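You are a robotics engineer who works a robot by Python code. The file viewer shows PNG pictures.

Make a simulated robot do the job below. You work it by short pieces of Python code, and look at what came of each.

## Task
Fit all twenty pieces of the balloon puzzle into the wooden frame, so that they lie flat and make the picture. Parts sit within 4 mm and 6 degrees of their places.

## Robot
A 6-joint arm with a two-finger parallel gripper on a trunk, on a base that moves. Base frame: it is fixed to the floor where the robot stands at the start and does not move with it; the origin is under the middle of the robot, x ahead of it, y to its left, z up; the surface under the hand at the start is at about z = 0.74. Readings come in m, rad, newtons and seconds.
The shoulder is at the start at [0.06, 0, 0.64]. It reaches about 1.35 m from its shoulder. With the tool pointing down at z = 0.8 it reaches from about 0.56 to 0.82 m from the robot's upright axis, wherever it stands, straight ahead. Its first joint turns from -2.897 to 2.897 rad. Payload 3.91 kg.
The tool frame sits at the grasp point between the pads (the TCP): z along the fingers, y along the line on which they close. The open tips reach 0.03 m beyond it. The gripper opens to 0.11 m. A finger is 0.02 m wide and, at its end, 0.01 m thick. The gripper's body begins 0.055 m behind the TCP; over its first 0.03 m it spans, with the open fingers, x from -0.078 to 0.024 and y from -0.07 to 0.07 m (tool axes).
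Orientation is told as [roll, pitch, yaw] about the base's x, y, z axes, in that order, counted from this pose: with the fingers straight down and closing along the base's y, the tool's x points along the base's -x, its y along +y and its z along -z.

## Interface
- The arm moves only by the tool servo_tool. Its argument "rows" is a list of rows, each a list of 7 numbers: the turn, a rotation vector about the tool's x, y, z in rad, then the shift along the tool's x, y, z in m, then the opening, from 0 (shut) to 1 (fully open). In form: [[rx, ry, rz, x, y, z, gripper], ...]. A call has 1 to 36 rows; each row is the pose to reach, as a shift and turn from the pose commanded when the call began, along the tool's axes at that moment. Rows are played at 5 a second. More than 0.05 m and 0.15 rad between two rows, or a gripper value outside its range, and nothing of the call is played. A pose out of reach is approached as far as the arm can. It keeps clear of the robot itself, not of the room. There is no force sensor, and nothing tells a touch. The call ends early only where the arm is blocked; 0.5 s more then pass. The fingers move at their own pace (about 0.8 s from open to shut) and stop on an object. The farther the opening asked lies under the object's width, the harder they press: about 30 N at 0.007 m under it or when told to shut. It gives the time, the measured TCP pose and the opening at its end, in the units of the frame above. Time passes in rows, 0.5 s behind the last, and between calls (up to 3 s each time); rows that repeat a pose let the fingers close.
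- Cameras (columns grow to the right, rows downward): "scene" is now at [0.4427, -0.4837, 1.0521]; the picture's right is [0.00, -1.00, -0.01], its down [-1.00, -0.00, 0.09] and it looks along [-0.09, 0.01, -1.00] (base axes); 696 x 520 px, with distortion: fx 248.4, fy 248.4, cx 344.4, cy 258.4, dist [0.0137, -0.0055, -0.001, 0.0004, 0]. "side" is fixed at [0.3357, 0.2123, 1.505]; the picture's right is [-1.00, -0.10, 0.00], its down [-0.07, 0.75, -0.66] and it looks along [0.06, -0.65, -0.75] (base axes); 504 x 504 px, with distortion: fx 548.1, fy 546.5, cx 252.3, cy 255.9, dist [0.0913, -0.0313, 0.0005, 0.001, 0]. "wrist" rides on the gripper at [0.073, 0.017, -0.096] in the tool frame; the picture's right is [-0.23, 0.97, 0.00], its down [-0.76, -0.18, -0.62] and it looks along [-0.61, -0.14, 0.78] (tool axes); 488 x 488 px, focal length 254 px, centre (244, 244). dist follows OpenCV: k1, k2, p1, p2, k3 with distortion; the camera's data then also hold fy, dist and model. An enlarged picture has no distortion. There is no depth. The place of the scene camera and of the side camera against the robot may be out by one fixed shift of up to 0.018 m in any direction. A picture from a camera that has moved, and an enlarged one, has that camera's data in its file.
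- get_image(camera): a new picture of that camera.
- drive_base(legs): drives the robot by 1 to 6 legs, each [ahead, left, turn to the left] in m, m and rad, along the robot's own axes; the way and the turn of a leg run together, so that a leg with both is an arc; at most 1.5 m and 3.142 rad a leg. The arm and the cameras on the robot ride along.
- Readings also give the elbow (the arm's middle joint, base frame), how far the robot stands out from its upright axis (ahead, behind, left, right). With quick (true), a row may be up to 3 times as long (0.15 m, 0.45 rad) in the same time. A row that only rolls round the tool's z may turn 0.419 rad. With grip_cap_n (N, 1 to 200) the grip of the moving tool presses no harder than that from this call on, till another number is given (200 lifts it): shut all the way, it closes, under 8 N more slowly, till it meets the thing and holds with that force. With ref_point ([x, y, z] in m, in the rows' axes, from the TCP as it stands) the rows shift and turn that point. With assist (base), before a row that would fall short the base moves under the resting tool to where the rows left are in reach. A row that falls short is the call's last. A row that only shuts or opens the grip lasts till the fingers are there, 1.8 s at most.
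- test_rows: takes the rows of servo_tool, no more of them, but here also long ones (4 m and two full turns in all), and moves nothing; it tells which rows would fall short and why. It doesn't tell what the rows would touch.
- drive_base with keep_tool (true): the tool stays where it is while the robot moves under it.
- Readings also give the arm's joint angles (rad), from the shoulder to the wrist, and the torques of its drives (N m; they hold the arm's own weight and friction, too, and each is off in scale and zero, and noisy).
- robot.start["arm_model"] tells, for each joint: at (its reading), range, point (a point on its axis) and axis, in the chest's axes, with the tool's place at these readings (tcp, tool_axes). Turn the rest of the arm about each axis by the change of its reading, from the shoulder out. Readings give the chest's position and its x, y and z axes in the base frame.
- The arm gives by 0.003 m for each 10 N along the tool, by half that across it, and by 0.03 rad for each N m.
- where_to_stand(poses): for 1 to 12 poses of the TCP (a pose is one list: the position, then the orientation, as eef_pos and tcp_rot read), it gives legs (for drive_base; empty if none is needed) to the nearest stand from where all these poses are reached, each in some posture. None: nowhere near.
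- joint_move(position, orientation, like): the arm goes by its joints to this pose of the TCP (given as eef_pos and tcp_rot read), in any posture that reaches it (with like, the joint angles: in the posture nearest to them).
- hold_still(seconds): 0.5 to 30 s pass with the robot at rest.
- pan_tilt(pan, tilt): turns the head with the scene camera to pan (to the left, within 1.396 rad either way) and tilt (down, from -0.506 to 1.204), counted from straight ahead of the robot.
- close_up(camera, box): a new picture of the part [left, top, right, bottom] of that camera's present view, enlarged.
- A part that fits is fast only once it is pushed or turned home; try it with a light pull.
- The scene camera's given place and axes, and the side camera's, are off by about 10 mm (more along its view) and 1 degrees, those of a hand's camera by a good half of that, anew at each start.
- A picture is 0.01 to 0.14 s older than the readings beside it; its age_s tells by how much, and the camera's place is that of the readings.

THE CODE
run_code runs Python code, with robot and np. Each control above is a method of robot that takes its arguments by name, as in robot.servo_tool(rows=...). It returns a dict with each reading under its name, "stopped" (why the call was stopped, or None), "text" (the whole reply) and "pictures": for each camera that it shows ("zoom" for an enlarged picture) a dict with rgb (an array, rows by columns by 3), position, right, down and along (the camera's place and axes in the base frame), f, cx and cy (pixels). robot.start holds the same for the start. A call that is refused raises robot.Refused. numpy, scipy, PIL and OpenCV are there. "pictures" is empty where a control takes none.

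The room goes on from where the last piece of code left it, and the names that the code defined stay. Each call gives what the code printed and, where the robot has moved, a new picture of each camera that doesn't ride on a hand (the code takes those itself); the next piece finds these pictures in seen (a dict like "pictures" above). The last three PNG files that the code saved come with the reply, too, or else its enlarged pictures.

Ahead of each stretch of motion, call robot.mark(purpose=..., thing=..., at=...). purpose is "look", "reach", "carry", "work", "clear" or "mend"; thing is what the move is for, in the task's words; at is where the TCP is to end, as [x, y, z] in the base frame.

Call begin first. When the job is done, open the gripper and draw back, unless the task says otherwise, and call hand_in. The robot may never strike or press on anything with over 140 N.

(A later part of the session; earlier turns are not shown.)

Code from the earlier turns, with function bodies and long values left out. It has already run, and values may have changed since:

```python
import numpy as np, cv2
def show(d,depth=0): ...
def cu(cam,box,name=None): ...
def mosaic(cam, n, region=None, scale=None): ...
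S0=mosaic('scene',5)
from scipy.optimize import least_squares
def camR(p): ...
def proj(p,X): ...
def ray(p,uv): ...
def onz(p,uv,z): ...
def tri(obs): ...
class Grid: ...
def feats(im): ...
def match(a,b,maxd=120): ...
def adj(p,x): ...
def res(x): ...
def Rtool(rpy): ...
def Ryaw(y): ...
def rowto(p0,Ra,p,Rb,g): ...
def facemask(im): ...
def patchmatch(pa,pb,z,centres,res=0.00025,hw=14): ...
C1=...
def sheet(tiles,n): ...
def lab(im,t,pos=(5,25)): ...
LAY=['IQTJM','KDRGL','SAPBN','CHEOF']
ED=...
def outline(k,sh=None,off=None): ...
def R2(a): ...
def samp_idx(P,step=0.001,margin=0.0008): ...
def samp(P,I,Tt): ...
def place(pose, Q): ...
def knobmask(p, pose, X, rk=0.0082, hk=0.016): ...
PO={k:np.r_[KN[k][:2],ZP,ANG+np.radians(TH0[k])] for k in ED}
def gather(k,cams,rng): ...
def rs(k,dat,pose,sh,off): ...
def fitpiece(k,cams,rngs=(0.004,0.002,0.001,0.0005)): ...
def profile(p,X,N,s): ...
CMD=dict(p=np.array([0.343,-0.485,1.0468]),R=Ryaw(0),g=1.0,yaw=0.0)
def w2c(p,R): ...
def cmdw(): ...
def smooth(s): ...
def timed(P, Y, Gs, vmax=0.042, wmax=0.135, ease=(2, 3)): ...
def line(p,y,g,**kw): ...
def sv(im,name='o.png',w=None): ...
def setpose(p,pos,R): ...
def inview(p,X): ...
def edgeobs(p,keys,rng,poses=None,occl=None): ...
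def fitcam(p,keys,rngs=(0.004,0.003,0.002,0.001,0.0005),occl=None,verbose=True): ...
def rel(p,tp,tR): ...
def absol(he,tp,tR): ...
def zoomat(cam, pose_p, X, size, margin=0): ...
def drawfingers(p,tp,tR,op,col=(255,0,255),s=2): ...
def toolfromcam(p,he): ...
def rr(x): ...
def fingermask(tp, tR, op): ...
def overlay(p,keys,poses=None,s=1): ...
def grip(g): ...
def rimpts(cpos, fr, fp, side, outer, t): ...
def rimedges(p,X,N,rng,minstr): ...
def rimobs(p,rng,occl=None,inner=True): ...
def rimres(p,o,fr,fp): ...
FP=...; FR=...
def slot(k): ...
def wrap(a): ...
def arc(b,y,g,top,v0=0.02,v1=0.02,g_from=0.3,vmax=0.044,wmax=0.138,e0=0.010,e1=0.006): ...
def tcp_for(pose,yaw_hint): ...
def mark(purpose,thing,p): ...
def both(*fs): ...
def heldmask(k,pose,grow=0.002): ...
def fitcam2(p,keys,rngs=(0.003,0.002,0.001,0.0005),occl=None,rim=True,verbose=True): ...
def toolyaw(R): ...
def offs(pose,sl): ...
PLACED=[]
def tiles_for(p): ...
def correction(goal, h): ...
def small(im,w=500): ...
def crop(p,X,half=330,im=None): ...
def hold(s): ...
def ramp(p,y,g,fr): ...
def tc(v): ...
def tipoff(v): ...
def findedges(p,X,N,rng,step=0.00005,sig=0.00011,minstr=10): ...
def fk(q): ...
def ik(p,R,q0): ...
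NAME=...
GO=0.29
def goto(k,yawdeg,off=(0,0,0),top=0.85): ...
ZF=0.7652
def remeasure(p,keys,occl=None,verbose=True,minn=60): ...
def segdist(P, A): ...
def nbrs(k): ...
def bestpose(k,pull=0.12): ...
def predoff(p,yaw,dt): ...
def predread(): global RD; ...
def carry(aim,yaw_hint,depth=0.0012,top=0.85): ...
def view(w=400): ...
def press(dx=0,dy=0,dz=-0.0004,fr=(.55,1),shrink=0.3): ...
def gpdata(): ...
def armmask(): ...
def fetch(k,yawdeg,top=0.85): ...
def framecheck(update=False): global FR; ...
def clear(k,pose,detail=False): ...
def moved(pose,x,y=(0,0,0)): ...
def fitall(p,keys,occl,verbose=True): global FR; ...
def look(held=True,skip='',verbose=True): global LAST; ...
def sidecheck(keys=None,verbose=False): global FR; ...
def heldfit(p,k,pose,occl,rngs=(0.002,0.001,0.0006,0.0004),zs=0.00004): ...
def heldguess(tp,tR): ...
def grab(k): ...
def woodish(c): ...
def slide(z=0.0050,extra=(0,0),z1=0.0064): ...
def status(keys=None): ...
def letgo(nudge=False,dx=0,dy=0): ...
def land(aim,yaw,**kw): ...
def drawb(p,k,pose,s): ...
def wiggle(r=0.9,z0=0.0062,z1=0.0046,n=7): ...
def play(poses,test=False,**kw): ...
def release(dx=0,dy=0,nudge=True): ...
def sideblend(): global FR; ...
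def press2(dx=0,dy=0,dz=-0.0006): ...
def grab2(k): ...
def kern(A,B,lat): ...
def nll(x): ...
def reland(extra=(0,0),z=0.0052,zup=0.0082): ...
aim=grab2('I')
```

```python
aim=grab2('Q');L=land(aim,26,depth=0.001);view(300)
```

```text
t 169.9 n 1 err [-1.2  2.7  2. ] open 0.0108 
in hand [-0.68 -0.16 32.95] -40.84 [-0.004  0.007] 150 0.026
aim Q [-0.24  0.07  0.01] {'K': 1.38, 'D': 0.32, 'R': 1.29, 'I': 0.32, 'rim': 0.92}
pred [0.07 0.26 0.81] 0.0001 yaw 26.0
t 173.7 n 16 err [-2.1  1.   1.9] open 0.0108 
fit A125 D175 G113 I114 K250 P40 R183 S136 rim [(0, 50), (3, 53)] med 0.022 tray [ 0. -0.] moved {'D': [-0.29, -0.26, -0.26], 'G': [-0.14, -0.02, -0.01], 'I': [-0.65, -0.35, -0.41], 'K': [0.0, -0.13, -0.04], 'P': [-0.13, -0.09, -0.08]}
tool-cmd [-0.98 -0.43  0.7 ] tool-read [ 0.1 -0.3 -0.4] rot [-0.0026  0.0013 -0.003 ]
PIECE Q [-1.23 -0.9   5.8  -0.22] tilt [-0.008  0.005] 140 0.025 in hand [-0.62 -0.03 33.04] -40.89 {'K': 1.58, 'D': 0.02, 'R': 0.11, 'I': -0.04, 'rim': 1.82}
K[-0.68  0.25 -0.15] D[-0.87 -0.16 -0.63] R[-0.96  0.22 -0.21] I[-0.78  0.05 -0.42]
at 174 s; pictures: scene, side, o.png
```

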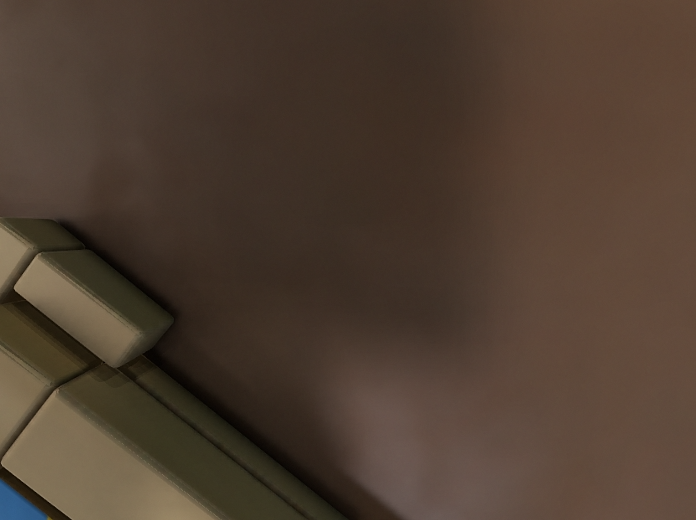

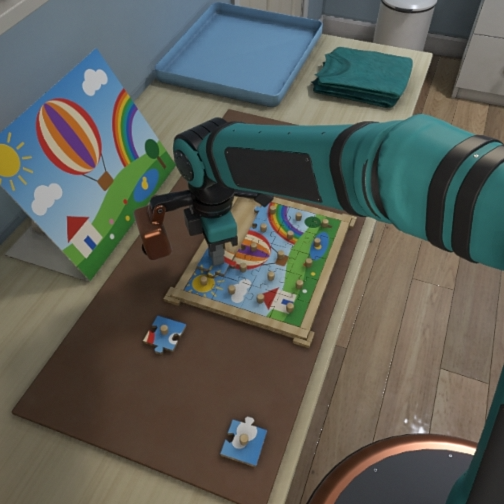

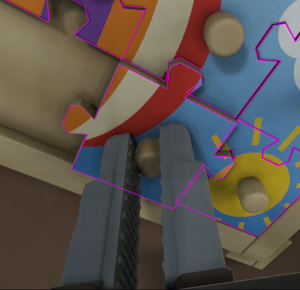

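```python
L=press(-0.5,0.25,dz=-0.0004,fr=(.4,.8,1));status(nbrs('Q'));view(200)
```

```text
t 174.5 n 3 err [-1.   1.4  3.1] open 0.0108 
fit A120 D194 G105 I116 K253 P29 R206 S128 rim [(0, 49), (3, 50)] med 0.017 tray [0. 0.] moved {'D': [0.28, 0.4, 0.8], 'G': [-0.15, -0.11, -0.02], 'I': [0.26, 0.02, 0.17], 'P': [-0.13, -0.07, -0.04]}
tool-cmd [-0.59  0.31  1.24] tool-read [-0.5  0.2 -1.1] rot [-0.0017  0.0019 -0.0039]
PIECE Q [-0.49  0.78  0.09 -0.27] tilt [-0.005 -0.003] 127 0.017 in hand [-0.7  -0.1  33.05] -40.94 {'K': 1.01, 'D': -0.12, 'R': 1.7, 'I': -0.09, 'rim': 1.05}
K[-0.75  0.2  -0.12] D[-0.7   0.3   0.17] R[-1.    0.13 -0.31] I[-0.54  0.14 -0.26]
at 175 s; pictures: scene, side, o.png
```

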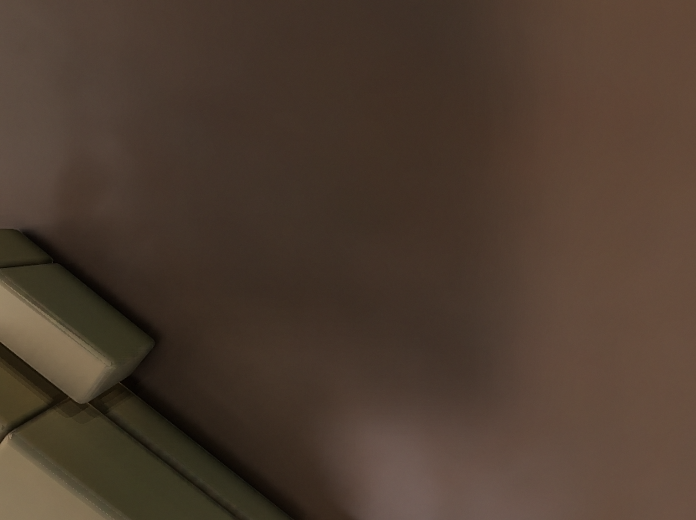

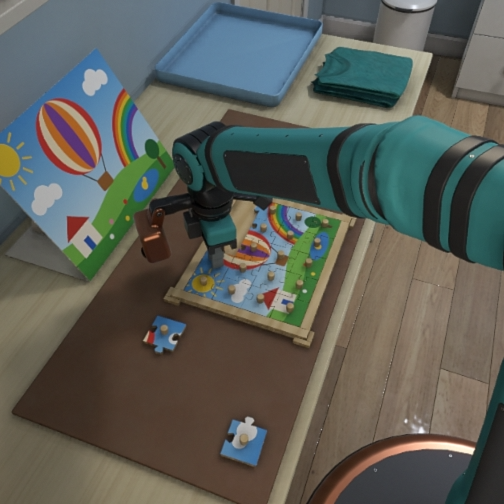

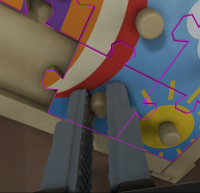

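```python
letgo(True,-0.7,0.3);e=fetch('T',35);sideblend();view(200)
```

```text
t 175.5 n 3 err [-1.9  2.7  0.6] open 0.0319 
Q[-0.78  0.6   0.18] K[-0.83  0.18 -0.09] D[-0.75  0.29  0.24] R[-1.03  0.08 -0.3 ] I[-0.61  0.16 -0.24]
t 178.8 n 14 err [-1.5  1.4  1.3] open 0.0319 
fit T142 rim [] med 0.018 tray [0. 0.] moved {}
tool-cmd [-0.06 -1.9   0.3 ] tool-read [-0.7 -0.6  0.1] rot [ 0.001  -0.0002 -0.002 ]
knob in tool [-1.   0.3 32.5]
side: tray [-0.06 -0.01 -0.01] [(0, 124), (1, 98), (2, 124), (3, 98)] C[-0.28  0.45  0.21] H[-0.09  0.35 -0.19] E[-0.74  0.36  0.  ] O[-1.05  0.13  0.11] F[-1.01 -0.22  0.16] S[-0.62  0.52 -0.5 ] A[-0.69  0.4  -0.46] P[-0.67  0.34  0.01] B[-1.17  0.16  0.13] N[-0.8   0.37  0.32] K[-0.64  0.54 -0.09] D[-0.53  0.63  0.26] R[-0.74  0.43 -0.19] G[-0.78  0.45  0.21] L[-0.65  0.89  0.23] I[-0.43  0.52 -0.12] Q[-0.56  0.99  0.2 ]
at 179 s; pictures: scene, side, o.png
```

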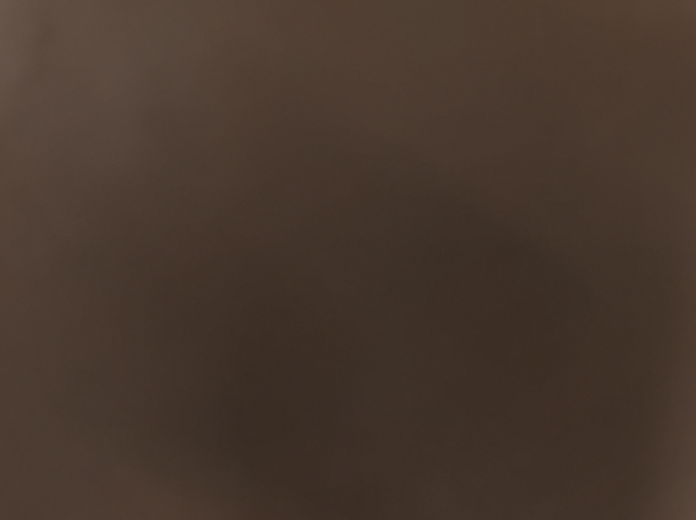

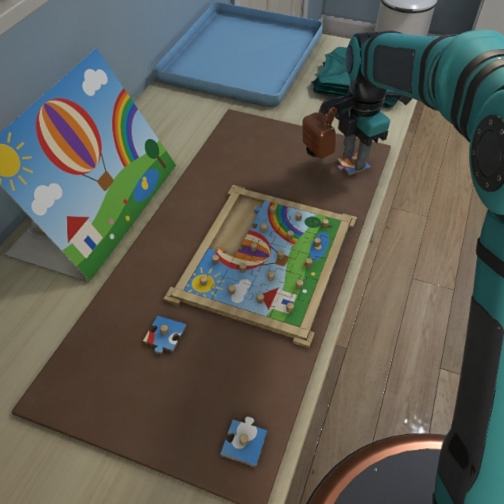

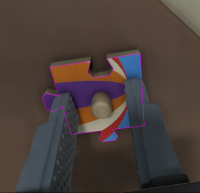

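```python
for k in PLACED: PO[k][:2]+=R2(FR[3])@[-0.00008,-0.00016]
aim=grab2('T');L=land(aim,-100,depth=0.001);view(300)
```

```text
t 179.3 n 1 err [-1.3  1.4  1.1] open 0.0104 
in hand [-0.93 -0.4  32.26] 85.74 [-0.013 -0.005] 125 0.022
aim T [-0.55  0.2   0.31] {'D': 1.05, 'R': 0.34, 'G': 1.32, 'Q': 0.34, 'rim': 1.09}
pred [ 0.32 -0.07  0.58] -0.0 yaw -100.3
t 184.1 n 22 err [-1.4  1.6  1.3] open 0.0103 
fit A166 B151 D254 E129 F55 G92 H8 I52 K103 N38 O132 P235 Q153 R157 S46 rim [(0, 78), (2, 15)] med 0.023 tray [ 0. -0.] moved {'F': [0.19, -0.05, -0.03], 'N': [-0.14, -0.07, 0.01], 'R': [0.24, 0.15, 0.15]}
tool-cmd [1.06 0.21 0.03] tool-read [ 1.3  0.  -0.5] rot [-0.0001  0.0033 -0.001 ]
PIECE T [0.07 0.67 5.46 0.34] tilt [0.007 0.001] 111 0.05 in hand [-0.9  -0.32 32.25] 85.82 {'D': 1.19, 'R': 0.0, 'G': 2.03, 'Q': 0.01, 'rim': 0.47}
D[-0.71  0.3   0.24] R[-0.77  0.3  -0.09] G[-0.99  0.24  0.22] Q[-0.73  0.64  0.23]
at 184 s; pictures: scene, side, o.png
```

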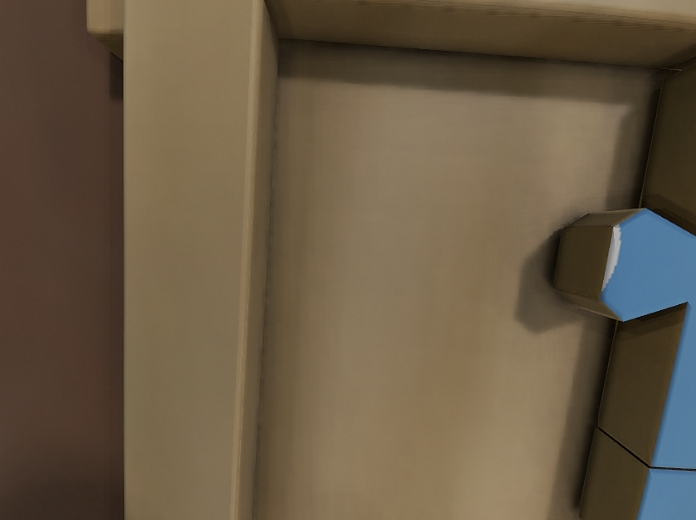

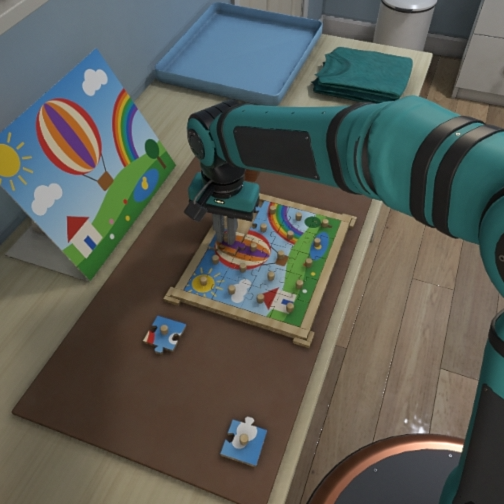

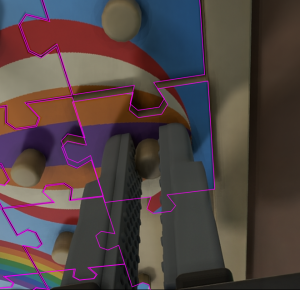

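```python
L=press(-0.75,0.3,dz=-0.0005);status(nbrs('T'));view(200)
```

```text
t 185.0 n 2 err [-1.   1.   1.4] open 0.0103 
fit A155 B137 D252 E124 F17 G97 I51 K98 O96 P232 Q163 R160 S33 rim [(0, 74)] med 0.019 tray [0. 0.] moved {}
tool-cmd [0.57 0.11 0.95] tool-read [0.4 0.5 0.3] rot [ 0.001   0.0028 -0.0021]
PIECE T [-1.1   0.25  0.12  0.  ] tilt [0.012 0.005] 106 0.018 in hand [-0.87 -0.37 32.39] 85.94 {'D': 0.74, 'R': 0.19, 'G': 0.7, 'Q': 0.06, 'rim': 1.78}
D[-0.7   0.31  0.23] R[-0.74  0.36 -0.06] G[-0.96  0.27  0.23] Q[-0.8   0.59  0.07]
at 185 s; pictures: scene, side, o.png
```

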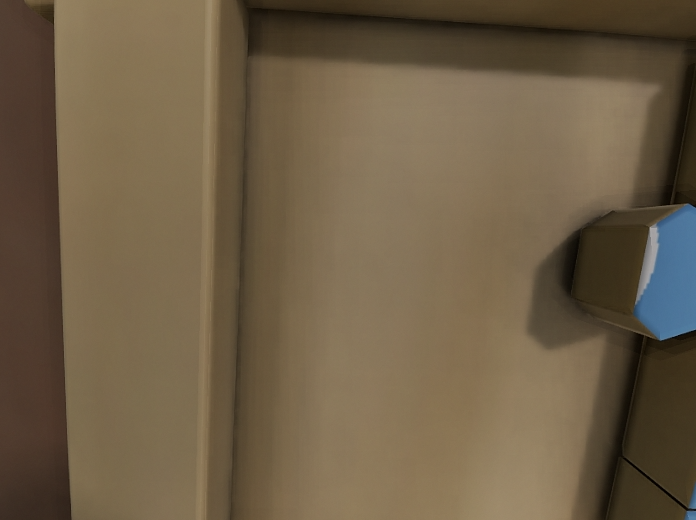

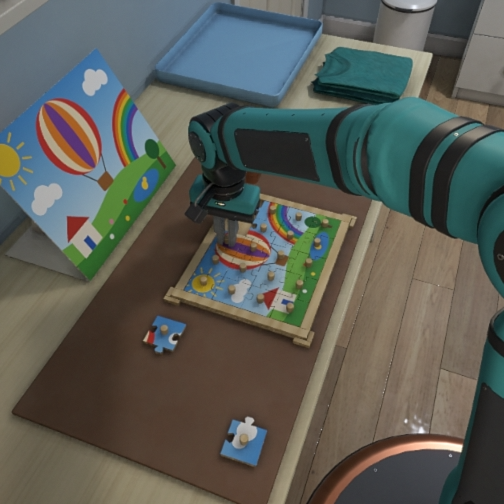

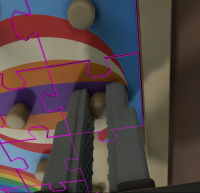

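```python
letgo();e=fetch('J',-100);view(200)
```

```text
t 185.6 n 1 err [-1.   1.4  0.9] open 0.0314 
T[-1.16  0.21 -0.12] D[-0.71  0.32  0.24] R[-0.74  0.37 -0.02] G[-0.97  0.3   0.28] Q[-0.8   0.61  0.04]
t 188.1 n 10 err [-0.9  1.4  1.6] open 0.0314 
fit J126 rim [] med 0.019 tray [0. 0.] moved {}
tool-cmd [0.37 0.58 0.71] tool-read [ 0.8 -0.2 -0.2] rot [0.0003 0.0046 0.0017]
knob in tool [ 0.4 -0.3 32.8]
at 188 s; pictures: scene, side, o.png
```

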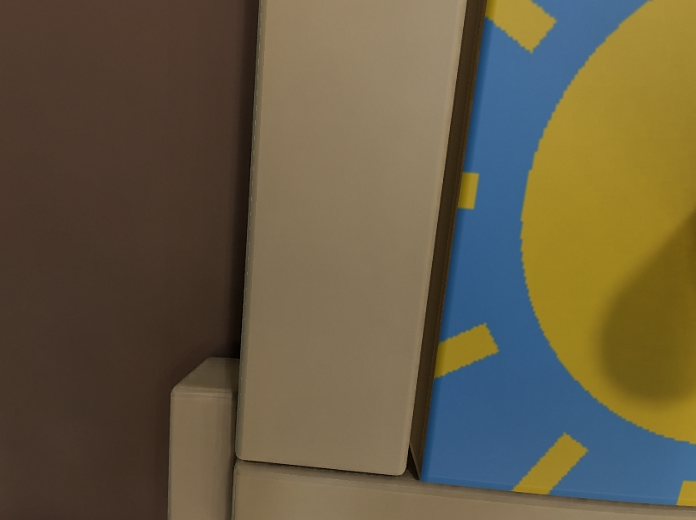

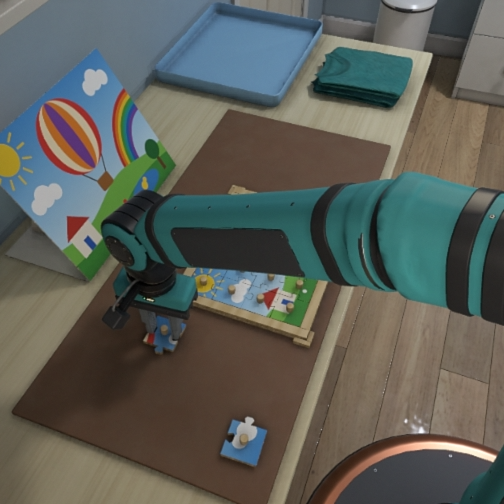

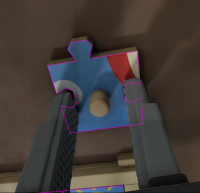

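```python
bestpose.__defaults__=(0.04,)
aim=grab2('J');L=land(aim,-12,depth=0.001);view(300)
```

```text
t 188.6 n 1 err [-1.   1.7  1.6] open 0.0106 
in hand [ 0.28 -0.12 32.74] -3.6 [-0.001  0.   ] 121 0.023
aim J [-1.07  0.32  0.07] {'R': 0.68, 'G': 0.37, 'L': 0.4, 'T': 0.37, 'rim': 1.73}
pred [ 0.26 -0.18  0.37] -0.0001 yaw -11.2
t 192.2 n 16 err [-0.4  1.4  1.6] open 0.0103 
fit A13 B91 D141 G179 I17 L244 N100 P60 Q185 R229 T171 rim [(0, 60), (1, 49)] med 0.028 tray [ 0. -0.] moved {'D': [-0.06, 0.16, 0.05], 'I': [-0.06, 0.16, -0.02], 'N': [0.08, 0.18, -0.06], 'Q': [-0.09, 0.15, -0.04], 'R': [-0.04, 0.15, -0.0], 'T': [-0.03, 0.26, 0.16]}
tool-cmd [0.51 0.41 1.08] tool-read [-0.4  0.6  0.3] rot [-0.0005  0.0011  0.0019]
PIECE J [-0.95  0.93  6.64  0.12] tilt [0.005 0.   ] 115 0.024 in hand [ 0.22 -0.13 32.81] -3.66 {'R': 0.44, 'G': 0.15, 'L': 0.92, 'T': 0.05, 'rim': 1.59}
R[-0.82  0.51 -0.03] G[-0.97  0.37  0.32] L[-0.82  0.65  0.27] T[-1.25  0.45  0.03]
at 192 s; pictures: scene, side, o.png
```

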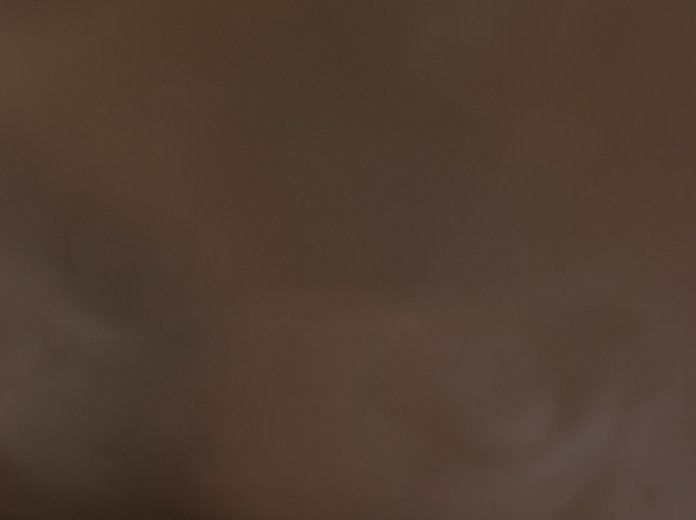

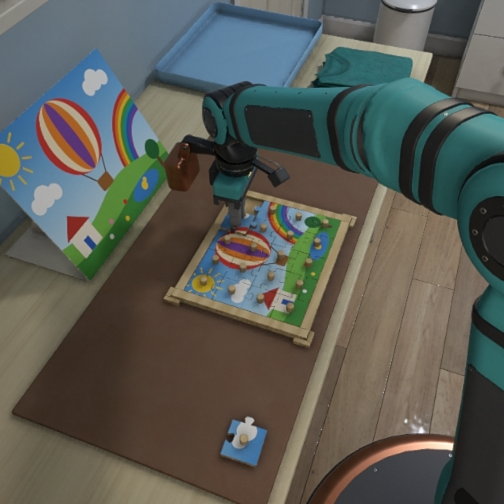

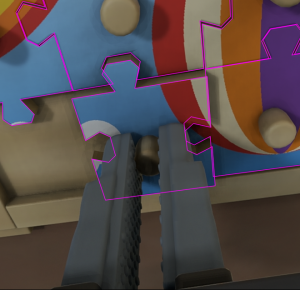

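```python
L=press(-0.8,0.62,dz=-0.0005,fr=(.4,.8,1));status(nbrs('J'));view(200)
```

```text
t 193.1 n 3 err [-0.3  1.1  2.2] open 0.0103 
fit A7 B86 D129 G189 I9 L244 N92 P47 Q169 R243 T176 rim [(0, 59), (1, 46)] med 0.024 tray [ 0. -0.] moved {'T': [0.35, 0.23, 0.59]}
tool-cmd [ 0.95 -0.14  0.96] tool-read [-0.1  0.3 -0.4] rot [-0.0007  0.0005  0.002 ]
PIECE J [-0.2   0.42  0.04  0.2 ] tilt [0.002 0.001] 111 0.021 in hand [ 0.22 -0.09 32.85] -3.58 {'R': 1.41, 'G': -0.04, 'L': 1.46, 'T': 0.06, 'rim': 0.8}
R[-0.86  0.56 -0.03] G[-0.89  0.48  0.42] L[-0.87  0.69  0.28] T[-0.97  0.76  0.63]
at 193 s; pictures: scene, side, o.png
```

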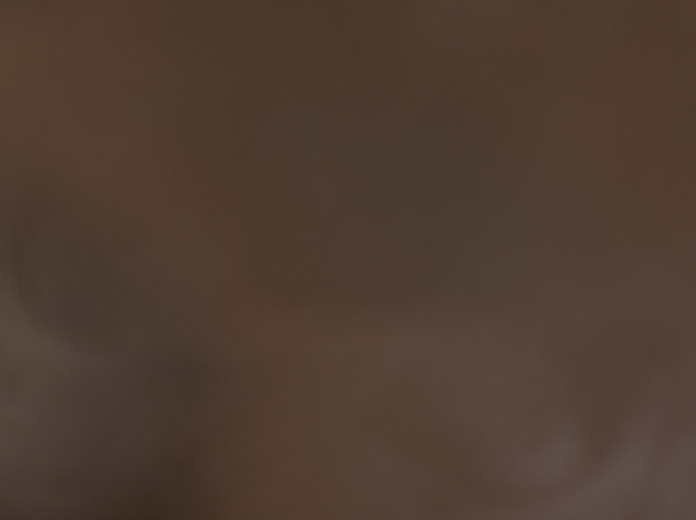

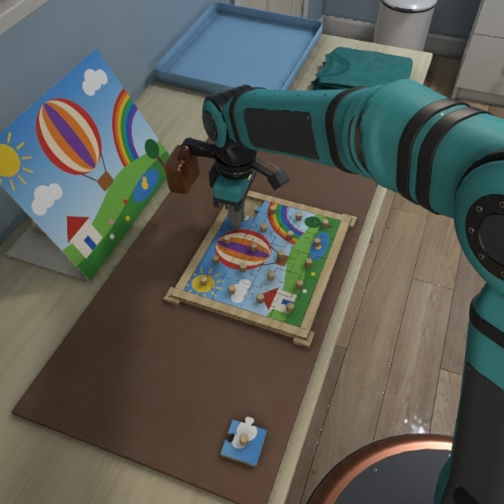

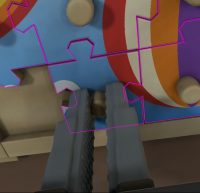

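```python
letgo(True,-0.8,0.65);e=fetch('M',60);view(200)
```

```text
t 194.2 n 3 err [-0.7  1.9  1.9] open 0.0322 
J[-1.13  0.83  0.02] R[-0.83  0.61 -0.02] G[-0.88  0.52  0.42] L[-0.82  0.71  0.3 ] T[-0.96  0.84  0.63]
t 198.5 n 15 err [-0.2  0.8  1.5] open 0.0322 
fit M139 rim [] med 0.023 tray [0. 0.] moved {}
tool-cmd [-0.82  0.13  0.31] tool-read [-0.4 -0.4 -0.5] rot [ 0.0021 -0.0047 -0.0005]
knob in tool [-1.1  0.7 31.2]
at 199 s; pictures: scene, side, o.png
```

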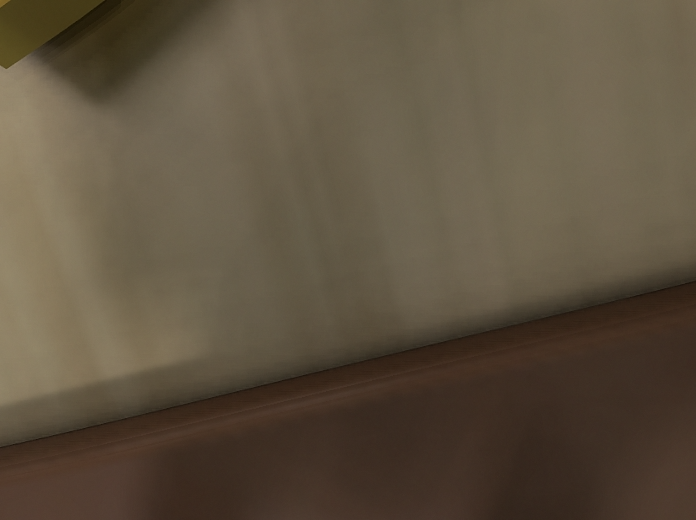

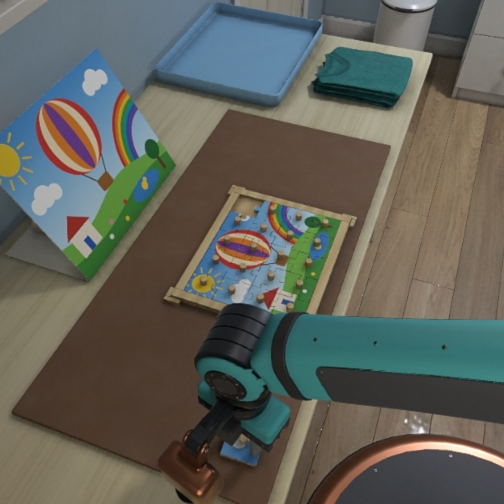

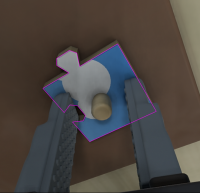

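```python
w=robot.get_image(camera='wrist')['pictures']['wrist'];sd=robot.get_image(camera='side')['pictures']['side'];z=cu('side',[130,380,300,504])
sv(np.hstack([cv2.resize(LAST['cam']['rgb'],(1098,720))[:720],cv2.resize(z['rgb'],(720,720))]))
print(seen['scene']['position'],seen['scene']['right'],seen['scene']['down'])
```

```text
[ 0.4288 -0.0125  0.7923] [ 0.8659 -0.5001 -0.0102] [-0.4975 -0.8632  0.0853]
at 199 s; pictures: o.png
```

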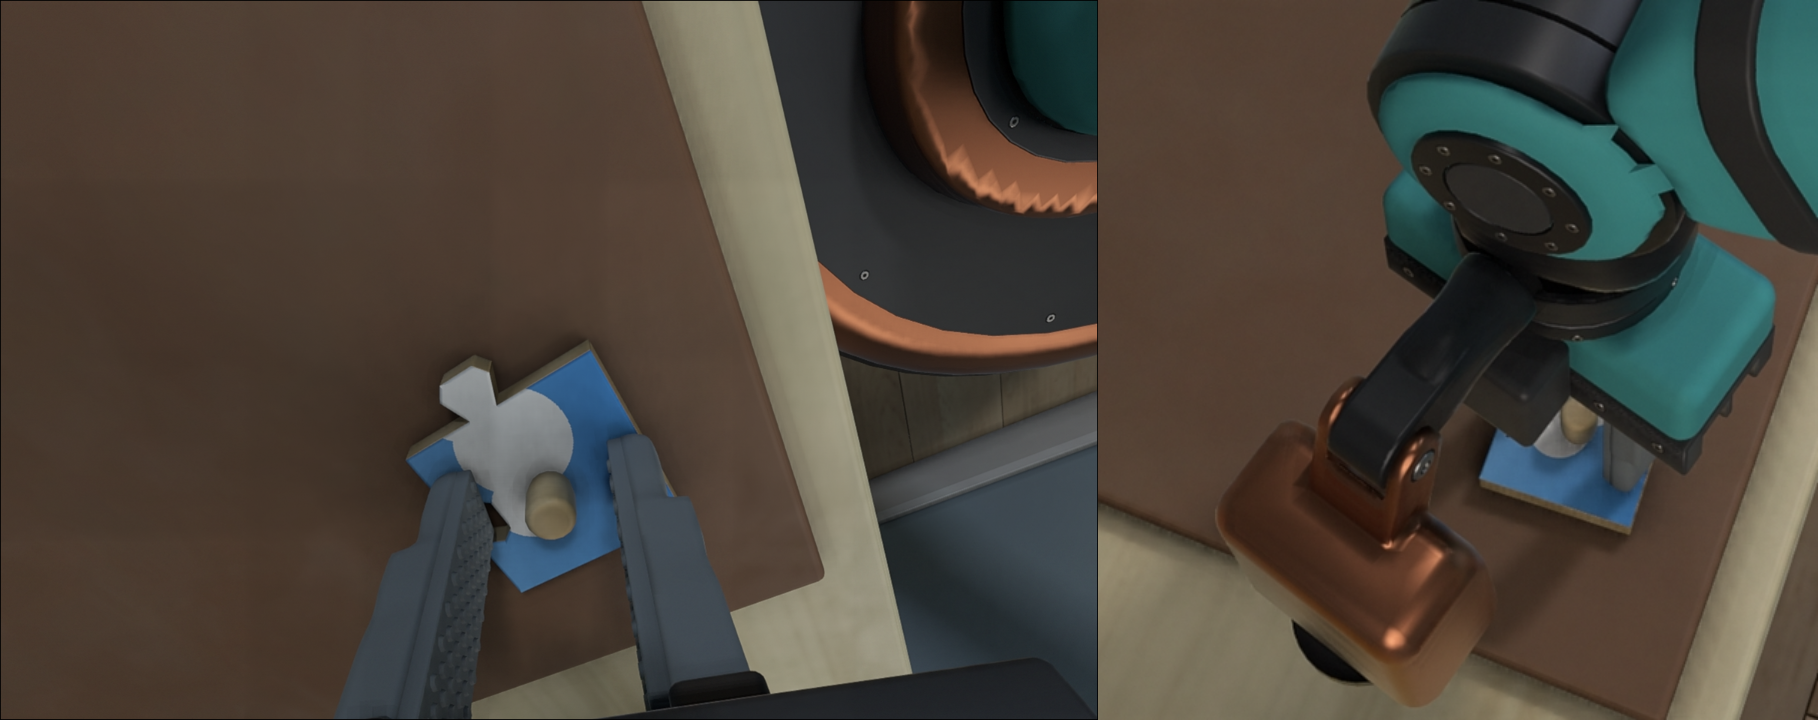

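```python
aim=grab2('M');L=land(aim,-123,depth=0.001);view(300)
```

```text
t 199.1 n 1 err [-0.3  1.1  1.8] open 0.0105 
in hand [-0.99 -0.04 31.24] 108.23 [0.001 0.003] 123 0.018
aim M [-0.92  0.88  0.21] {'G': 0.56, 'L': 0.43, 'J': 0.43, 'rim': 1.51}
pred [ 0.83 -0.42  0.29] -0.0001 yaw -122.9
t 205.7 n 28 err [ 0.1 -0.2  0.6] open 0.0105 
fit B190 F106 G257 J180 L124 N199 O77 P70 R154 T132 rim [(0, 30), (1, 4)] med 0.023 tray [-0.  0.] moved {'F': [-0.17, 0.19, 0.15], 'G': [0.16, -0.02, -0.01], 'J': [0.32, -0.05, 0.26], 'L': [0.06, -0.24, -0.38], 'R': [0.13, -0.02, 0.09], 'T': [0.16, -0.01, 0.09]}
tool-cmd [ 1.69 -1.31 -0.38] tool-read [ 0.1  0.7 -0.1] rot [0.002  0.0027 0.004 ]
PIECE M [-0.01  0.28  5.32  0.49] tilt [-0.003 -0.005] 102 0.017 in hand [-1.   -0.1  31.24] 108.28 {'G': 1.52, 'L': -0.07, 'J': -0.1, 'rim': 0.47}
G[-0.71  0.55  0.42] L[-0.69  0.49 -0.08] J[-0.81  0.87  0.28]
at 206 s; pictures: scene, side, o.png
```

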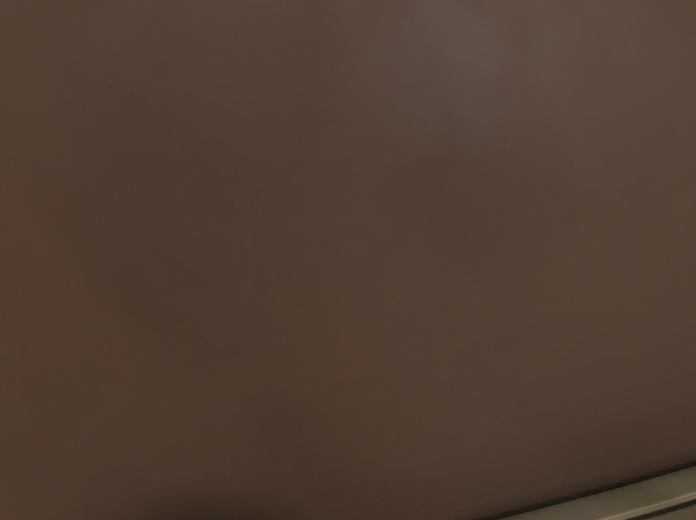

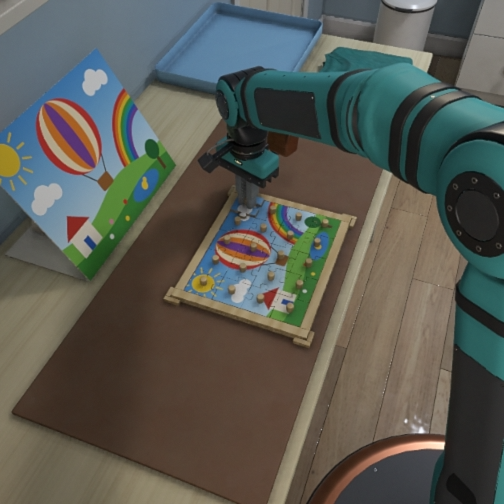

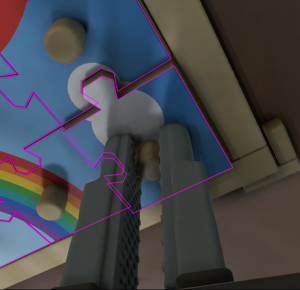

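```python
L=press(-0.5,0.5,dz=-0.0006);status(nbrs('M'));view(200)
```

```text
t 206.5 n 2 err [0.1 1.2 0.8] open 0.0105 
fit B186 F85 G247 J178 L123 N181 O77 P66 R150 T130 rim [(0, 29), (2, 12)] med 0.026 tray [0. 0.] moved {'J': [0.13, 0.02, -0.04], 'L': [0.15, 0.13, 0.35], 'O': [0.28, -0.03, -0.0]}
tool-cmd [ 2.1  -0.21  1.51] tool-read [0.5 0.4 1.6] rot [ 0.0019  0.0023 -0.0005]
PIECE M [-0.12  1.45  0.99 -0.03] tilt [ 0.002 -0.002] 123 0.013 in hand [-1.03 -0.11 31.34] 108.27 {'G': 0.98, 'L': -0.26, 'J': -0.18, 'rim': 0.79}
G[-0.68  0.51  0.38] L[-0.58  0.66  0.27] J[-0.69  0.92  0.24]
at 207 s; pictures: scene, side, o.png
```

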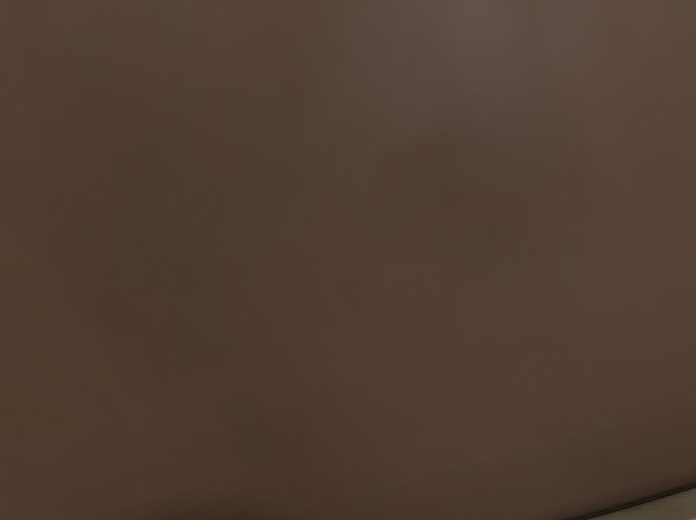

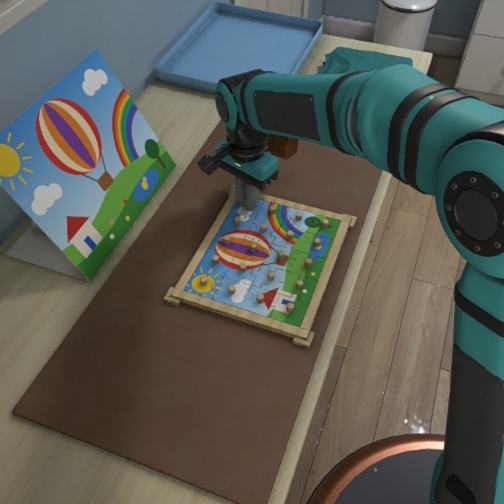

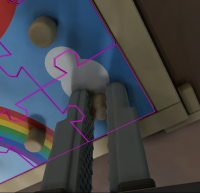

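```python
goal=slot('M');goal[:2]+=R2(FR[3])@[-0.0005,0.0006];goal[2]=ZF-0.0003
p,y=correction(goal,L['h']);mark('work',NAME['M'],p);play([(p,y,0)]);L=look();status(nbrs('M'));view(200)
```

```text
t 207.1 n 1 err [0.8 1.5 2.8] open 0.0105 
fit B186 F81 G243 J165 L120 N193 O78 P64 R151 T121 rim [(0, 28), (2, 11)] med 0.025 tray [0. 0.] moved {}
tool-cmd [2.09 0.09 2.28] tool-read [-0.2  0.3  0.4] rot [ 0.001   0.0006 -0.0004]
PIECE M [-0.52  0.92  0.49 -0.03] tilt [ 0.    -0.003] 124 0.01 in hand [-0.98 -0.12 31.32] 108.25 {'G': 0.63, 'L': 0.42, 'J': 0.41, 'rim': 1.2}
G[-0.65  0.51  0.39] L[-0.54  0.69  0.36] J[-0.64  0.98  0.15]
at 207 s; pictures: scene, side, o.png
```

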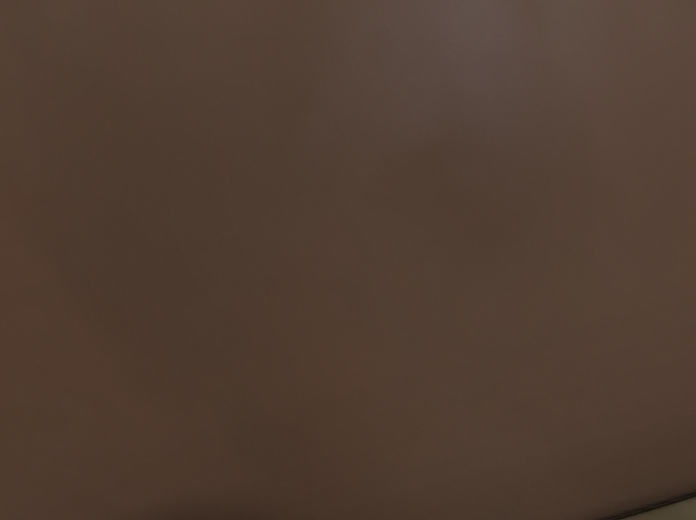

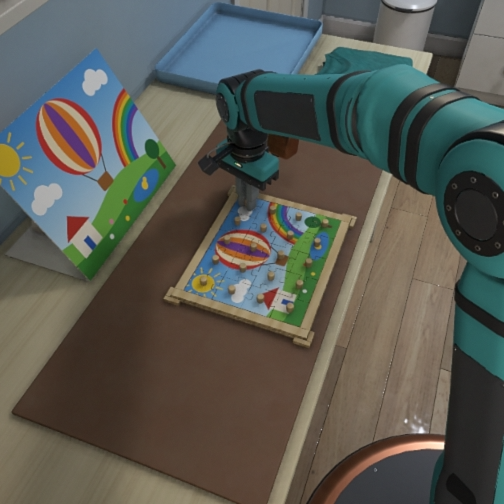

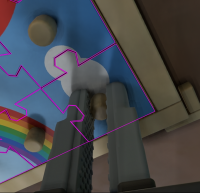

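```python
release(nudge=False)
a=cmdw()[0];b=np.array([0.40,-0.50,1.02]);s=np.linspace(0,1,200)
P=np.c_[a[:2]+(b[:2]-a[:2])*smooth(np.clip((s-0.15)/0.85,0,1))[:,None],a[2]+(b[2]-a[2])*s]
rows=timed(P,np.full(200,CMD['yaw']),GO+(1-GO)*np.clip((s-0.2)/0.5,0,1),ease=(3,3));print(play(rows,test=True))
mark('clear','balloon puzzle',b);o=play(rows)
D=mosaic('side',5,region=(160,180,365,350));D=setpose(D,C1['D']['position'],camR(C1['D']));sv(D['rgb'])
```

```text
t 207.6 n 1 err [0.7 1.1 2.4] open 0.0316 
every row is in reach
t 209.8 n 9 err [-0.6  3.6  1.4] open 0.1098
at 210 s; pictures: scene, side, o.png
```

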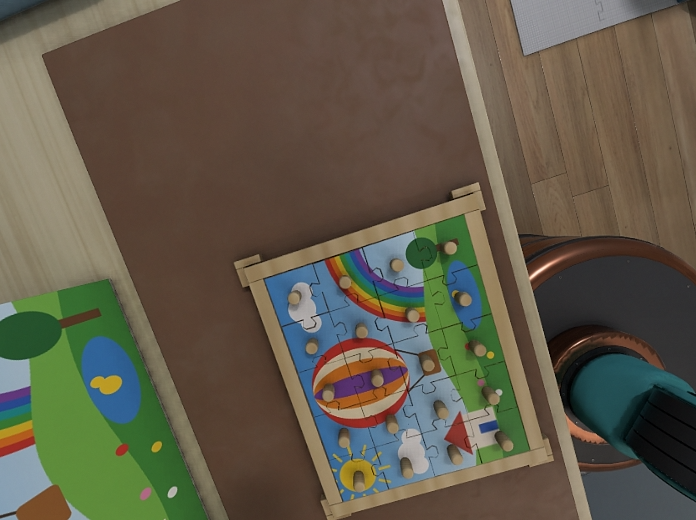

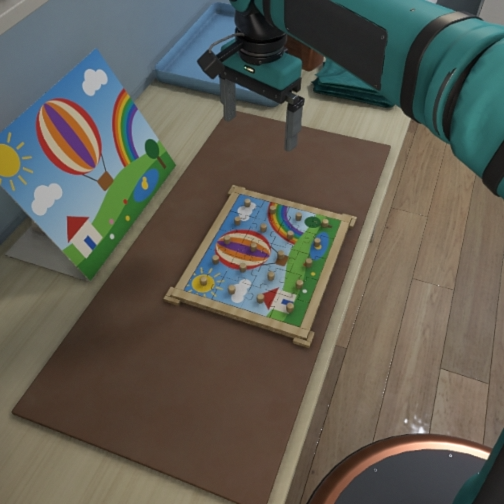

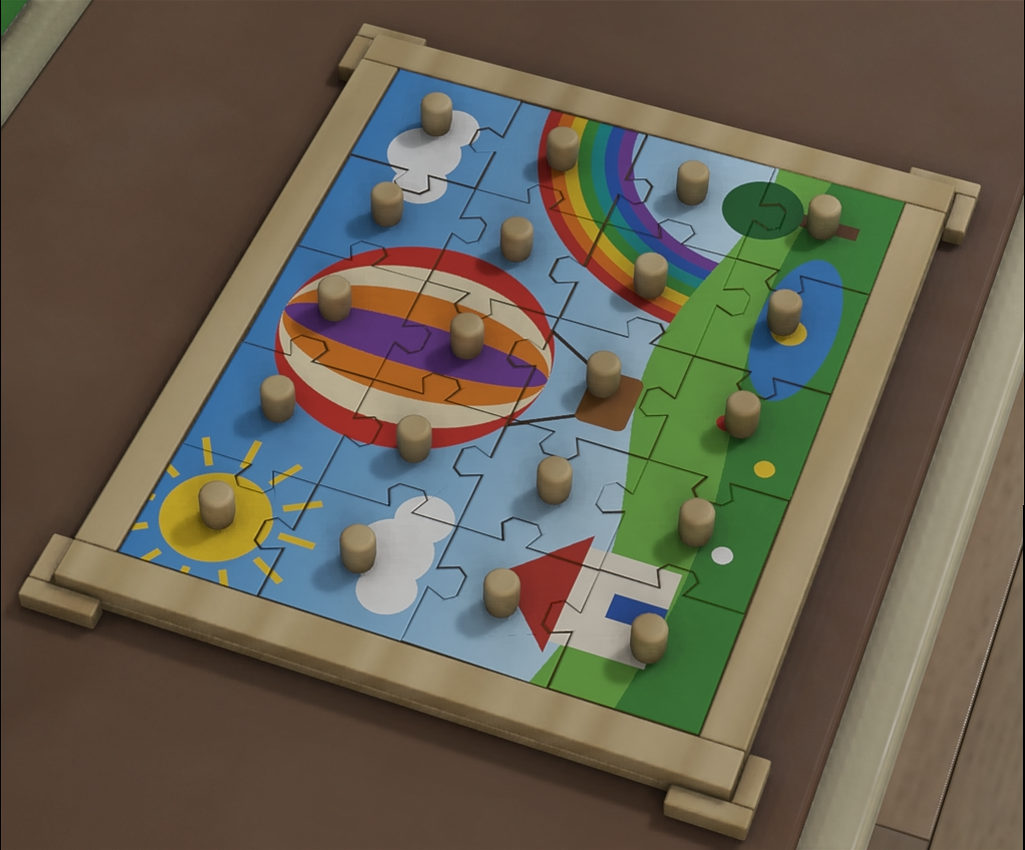

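```python
Sm=mosaic('scene',5,region=(230,180,560,520));sh=C1['S']['position']-S0['position']
Sm=setpose(Sm,np.asarray(Sm['position'])+sh,camR(Sm)@(camR(S0).T@camR(C1['S'])))
# coarse start from the four inner frame corners
uv=np.array([(267,277),(470,213),(531,450),(341,502)],float);uv=(uv-[230,180])*5
X=place(FR,np.array([[1,-1],[-1,-1],[-1,1],[1,1]])*FP[:2])
r=least_squares(lambda x:np.r_[(proj(adj(Sm,x),X)-uv).ravel()/8,x[:3]/0.01,x[3:]/0.02],np.zeros(6));Sm=adj(Sm,r.x)
sidecheck();Sm=fitcam2(Sm,list(ED),rngs=(0.002,0.001,0.0006,0.0004),verbose=False)
out={}
for k in ''.join(LAY):
    O=[(p,edgeobs(p,k,0.0005)[0]) for p in (Sm,D)]
    r=least_squares(lambda x:np.concatenate([(((onz(p,o['uv'],x[2])[:,:2]-x[:2])@R2(x[3])-o['Q'])*o['N']).sum(1) for p,o in O])/0.0001,PO[k],loss='cauchy',x_scale=[1e-3]*3+[.03])
    out[k]=offs(r.x,slot(k));print(k,out[k],[len(o['uv']) for p,o in O],end=' | ')
E=np.array(list(out.values()));print('\nmax shift',np.hypot(E[:,0],E[:,1]).max(),'z range',E[:,2].min(),E[:,2].max(),'max turn',np.abs(E[:,3]).max())
sv(Grid(FR,FR[3],0.31,0.26,0.0003).warp(Sm,ZF))
```

```text
side: tray [ 0.04 -0.    0.01] [(0, 124), (1, 98), (2, 124), (3, 98)] C[-0.32  0.46  0.19] H[-0.11  0.36 -0.22] E[-0.79  0.36  0.  ] O[-1.11  0.13  0.11] F[-1.06 -0.21  0.13] S[-0.64  0.53 -0.52] A[-0.75  0.41 -0.42] P[-0.73  0.3  -0.08] B[-1.24  0.16  0.1 ] N[-0.86  0.37  0.28] K[-0.68  0.53 -0.09] D[-0.57  0.52  0.18] R[-0.6   0.63 -0.13] G[-0.77  0.55  0.26] L[-0.63  0.89  0.25] I[-0.46  0.51 -0.13] Q[-0.7   0.99  0.16] T[-0.96  0.79  0.61] J[-0.7   1.05  0.08] M[-0.33  0.56 -0.02]
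I [-0.46  0.53  0.01 -0.12] [219, 177] | Q [-0.73  0.91 -0.07  0.03] [254, 204] | T [-0.83  0.83 -0.02  0.63] [244, 195] | J [-0.73  1.04 -0.02  0.11] [256, 201] | M [-0.32  0.53 -0.05 -0.04] [226, 223] | K [-0.67  0.51 -0.05 -0.1 ] [253, 249] | D [-0.59  0.6  -0.01  0.24] [255, 256] | R [-0.65  0.63 -0.01 -0.06] [248, 199] | G [-0.75  0.6   0.03  0.38] [273, 184] | L [-0.63  0.86 -0.05  0.29] [250, 190] | S [-0.51  0.52 -0.03 -0.71] [249, 245] | A [-0.7   0.44  0.01 -0.39] [254, 222] | P [-0.77  0.26 -0.05 -0.07] [269, 242] | B [-1.2   0.18 -0.01  0.18] [233, 182] | N [-0.96  0.35 -0.01  0.29] [254, 187] | C [-0.34  0.45 -0.02  0.2 ] [225, 221] | H [-0.14  0.37 -0.   -0.23] [208, 182] | E [-0.77  0.35 -0.02  0.03] [258, 240] | O [-0.87  0.08 -0.1   0.13] [198, 158] | F [-1.01 -0.13  0.05  0.16] [215, 165] | 
max shift 1.2706297651164953 z range -0.1 0.05 max turn 0.71
at 210 s; pictures: o.png
```

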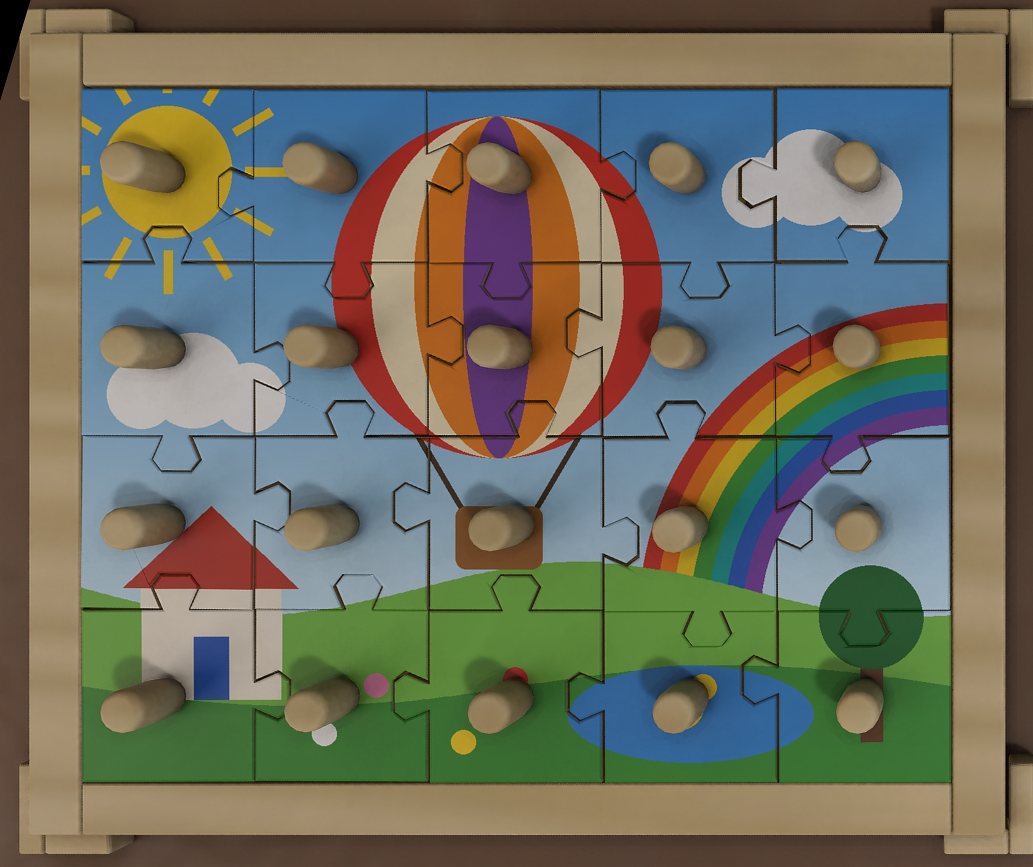

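Request:
hand_in()

```text
Handed in.
```

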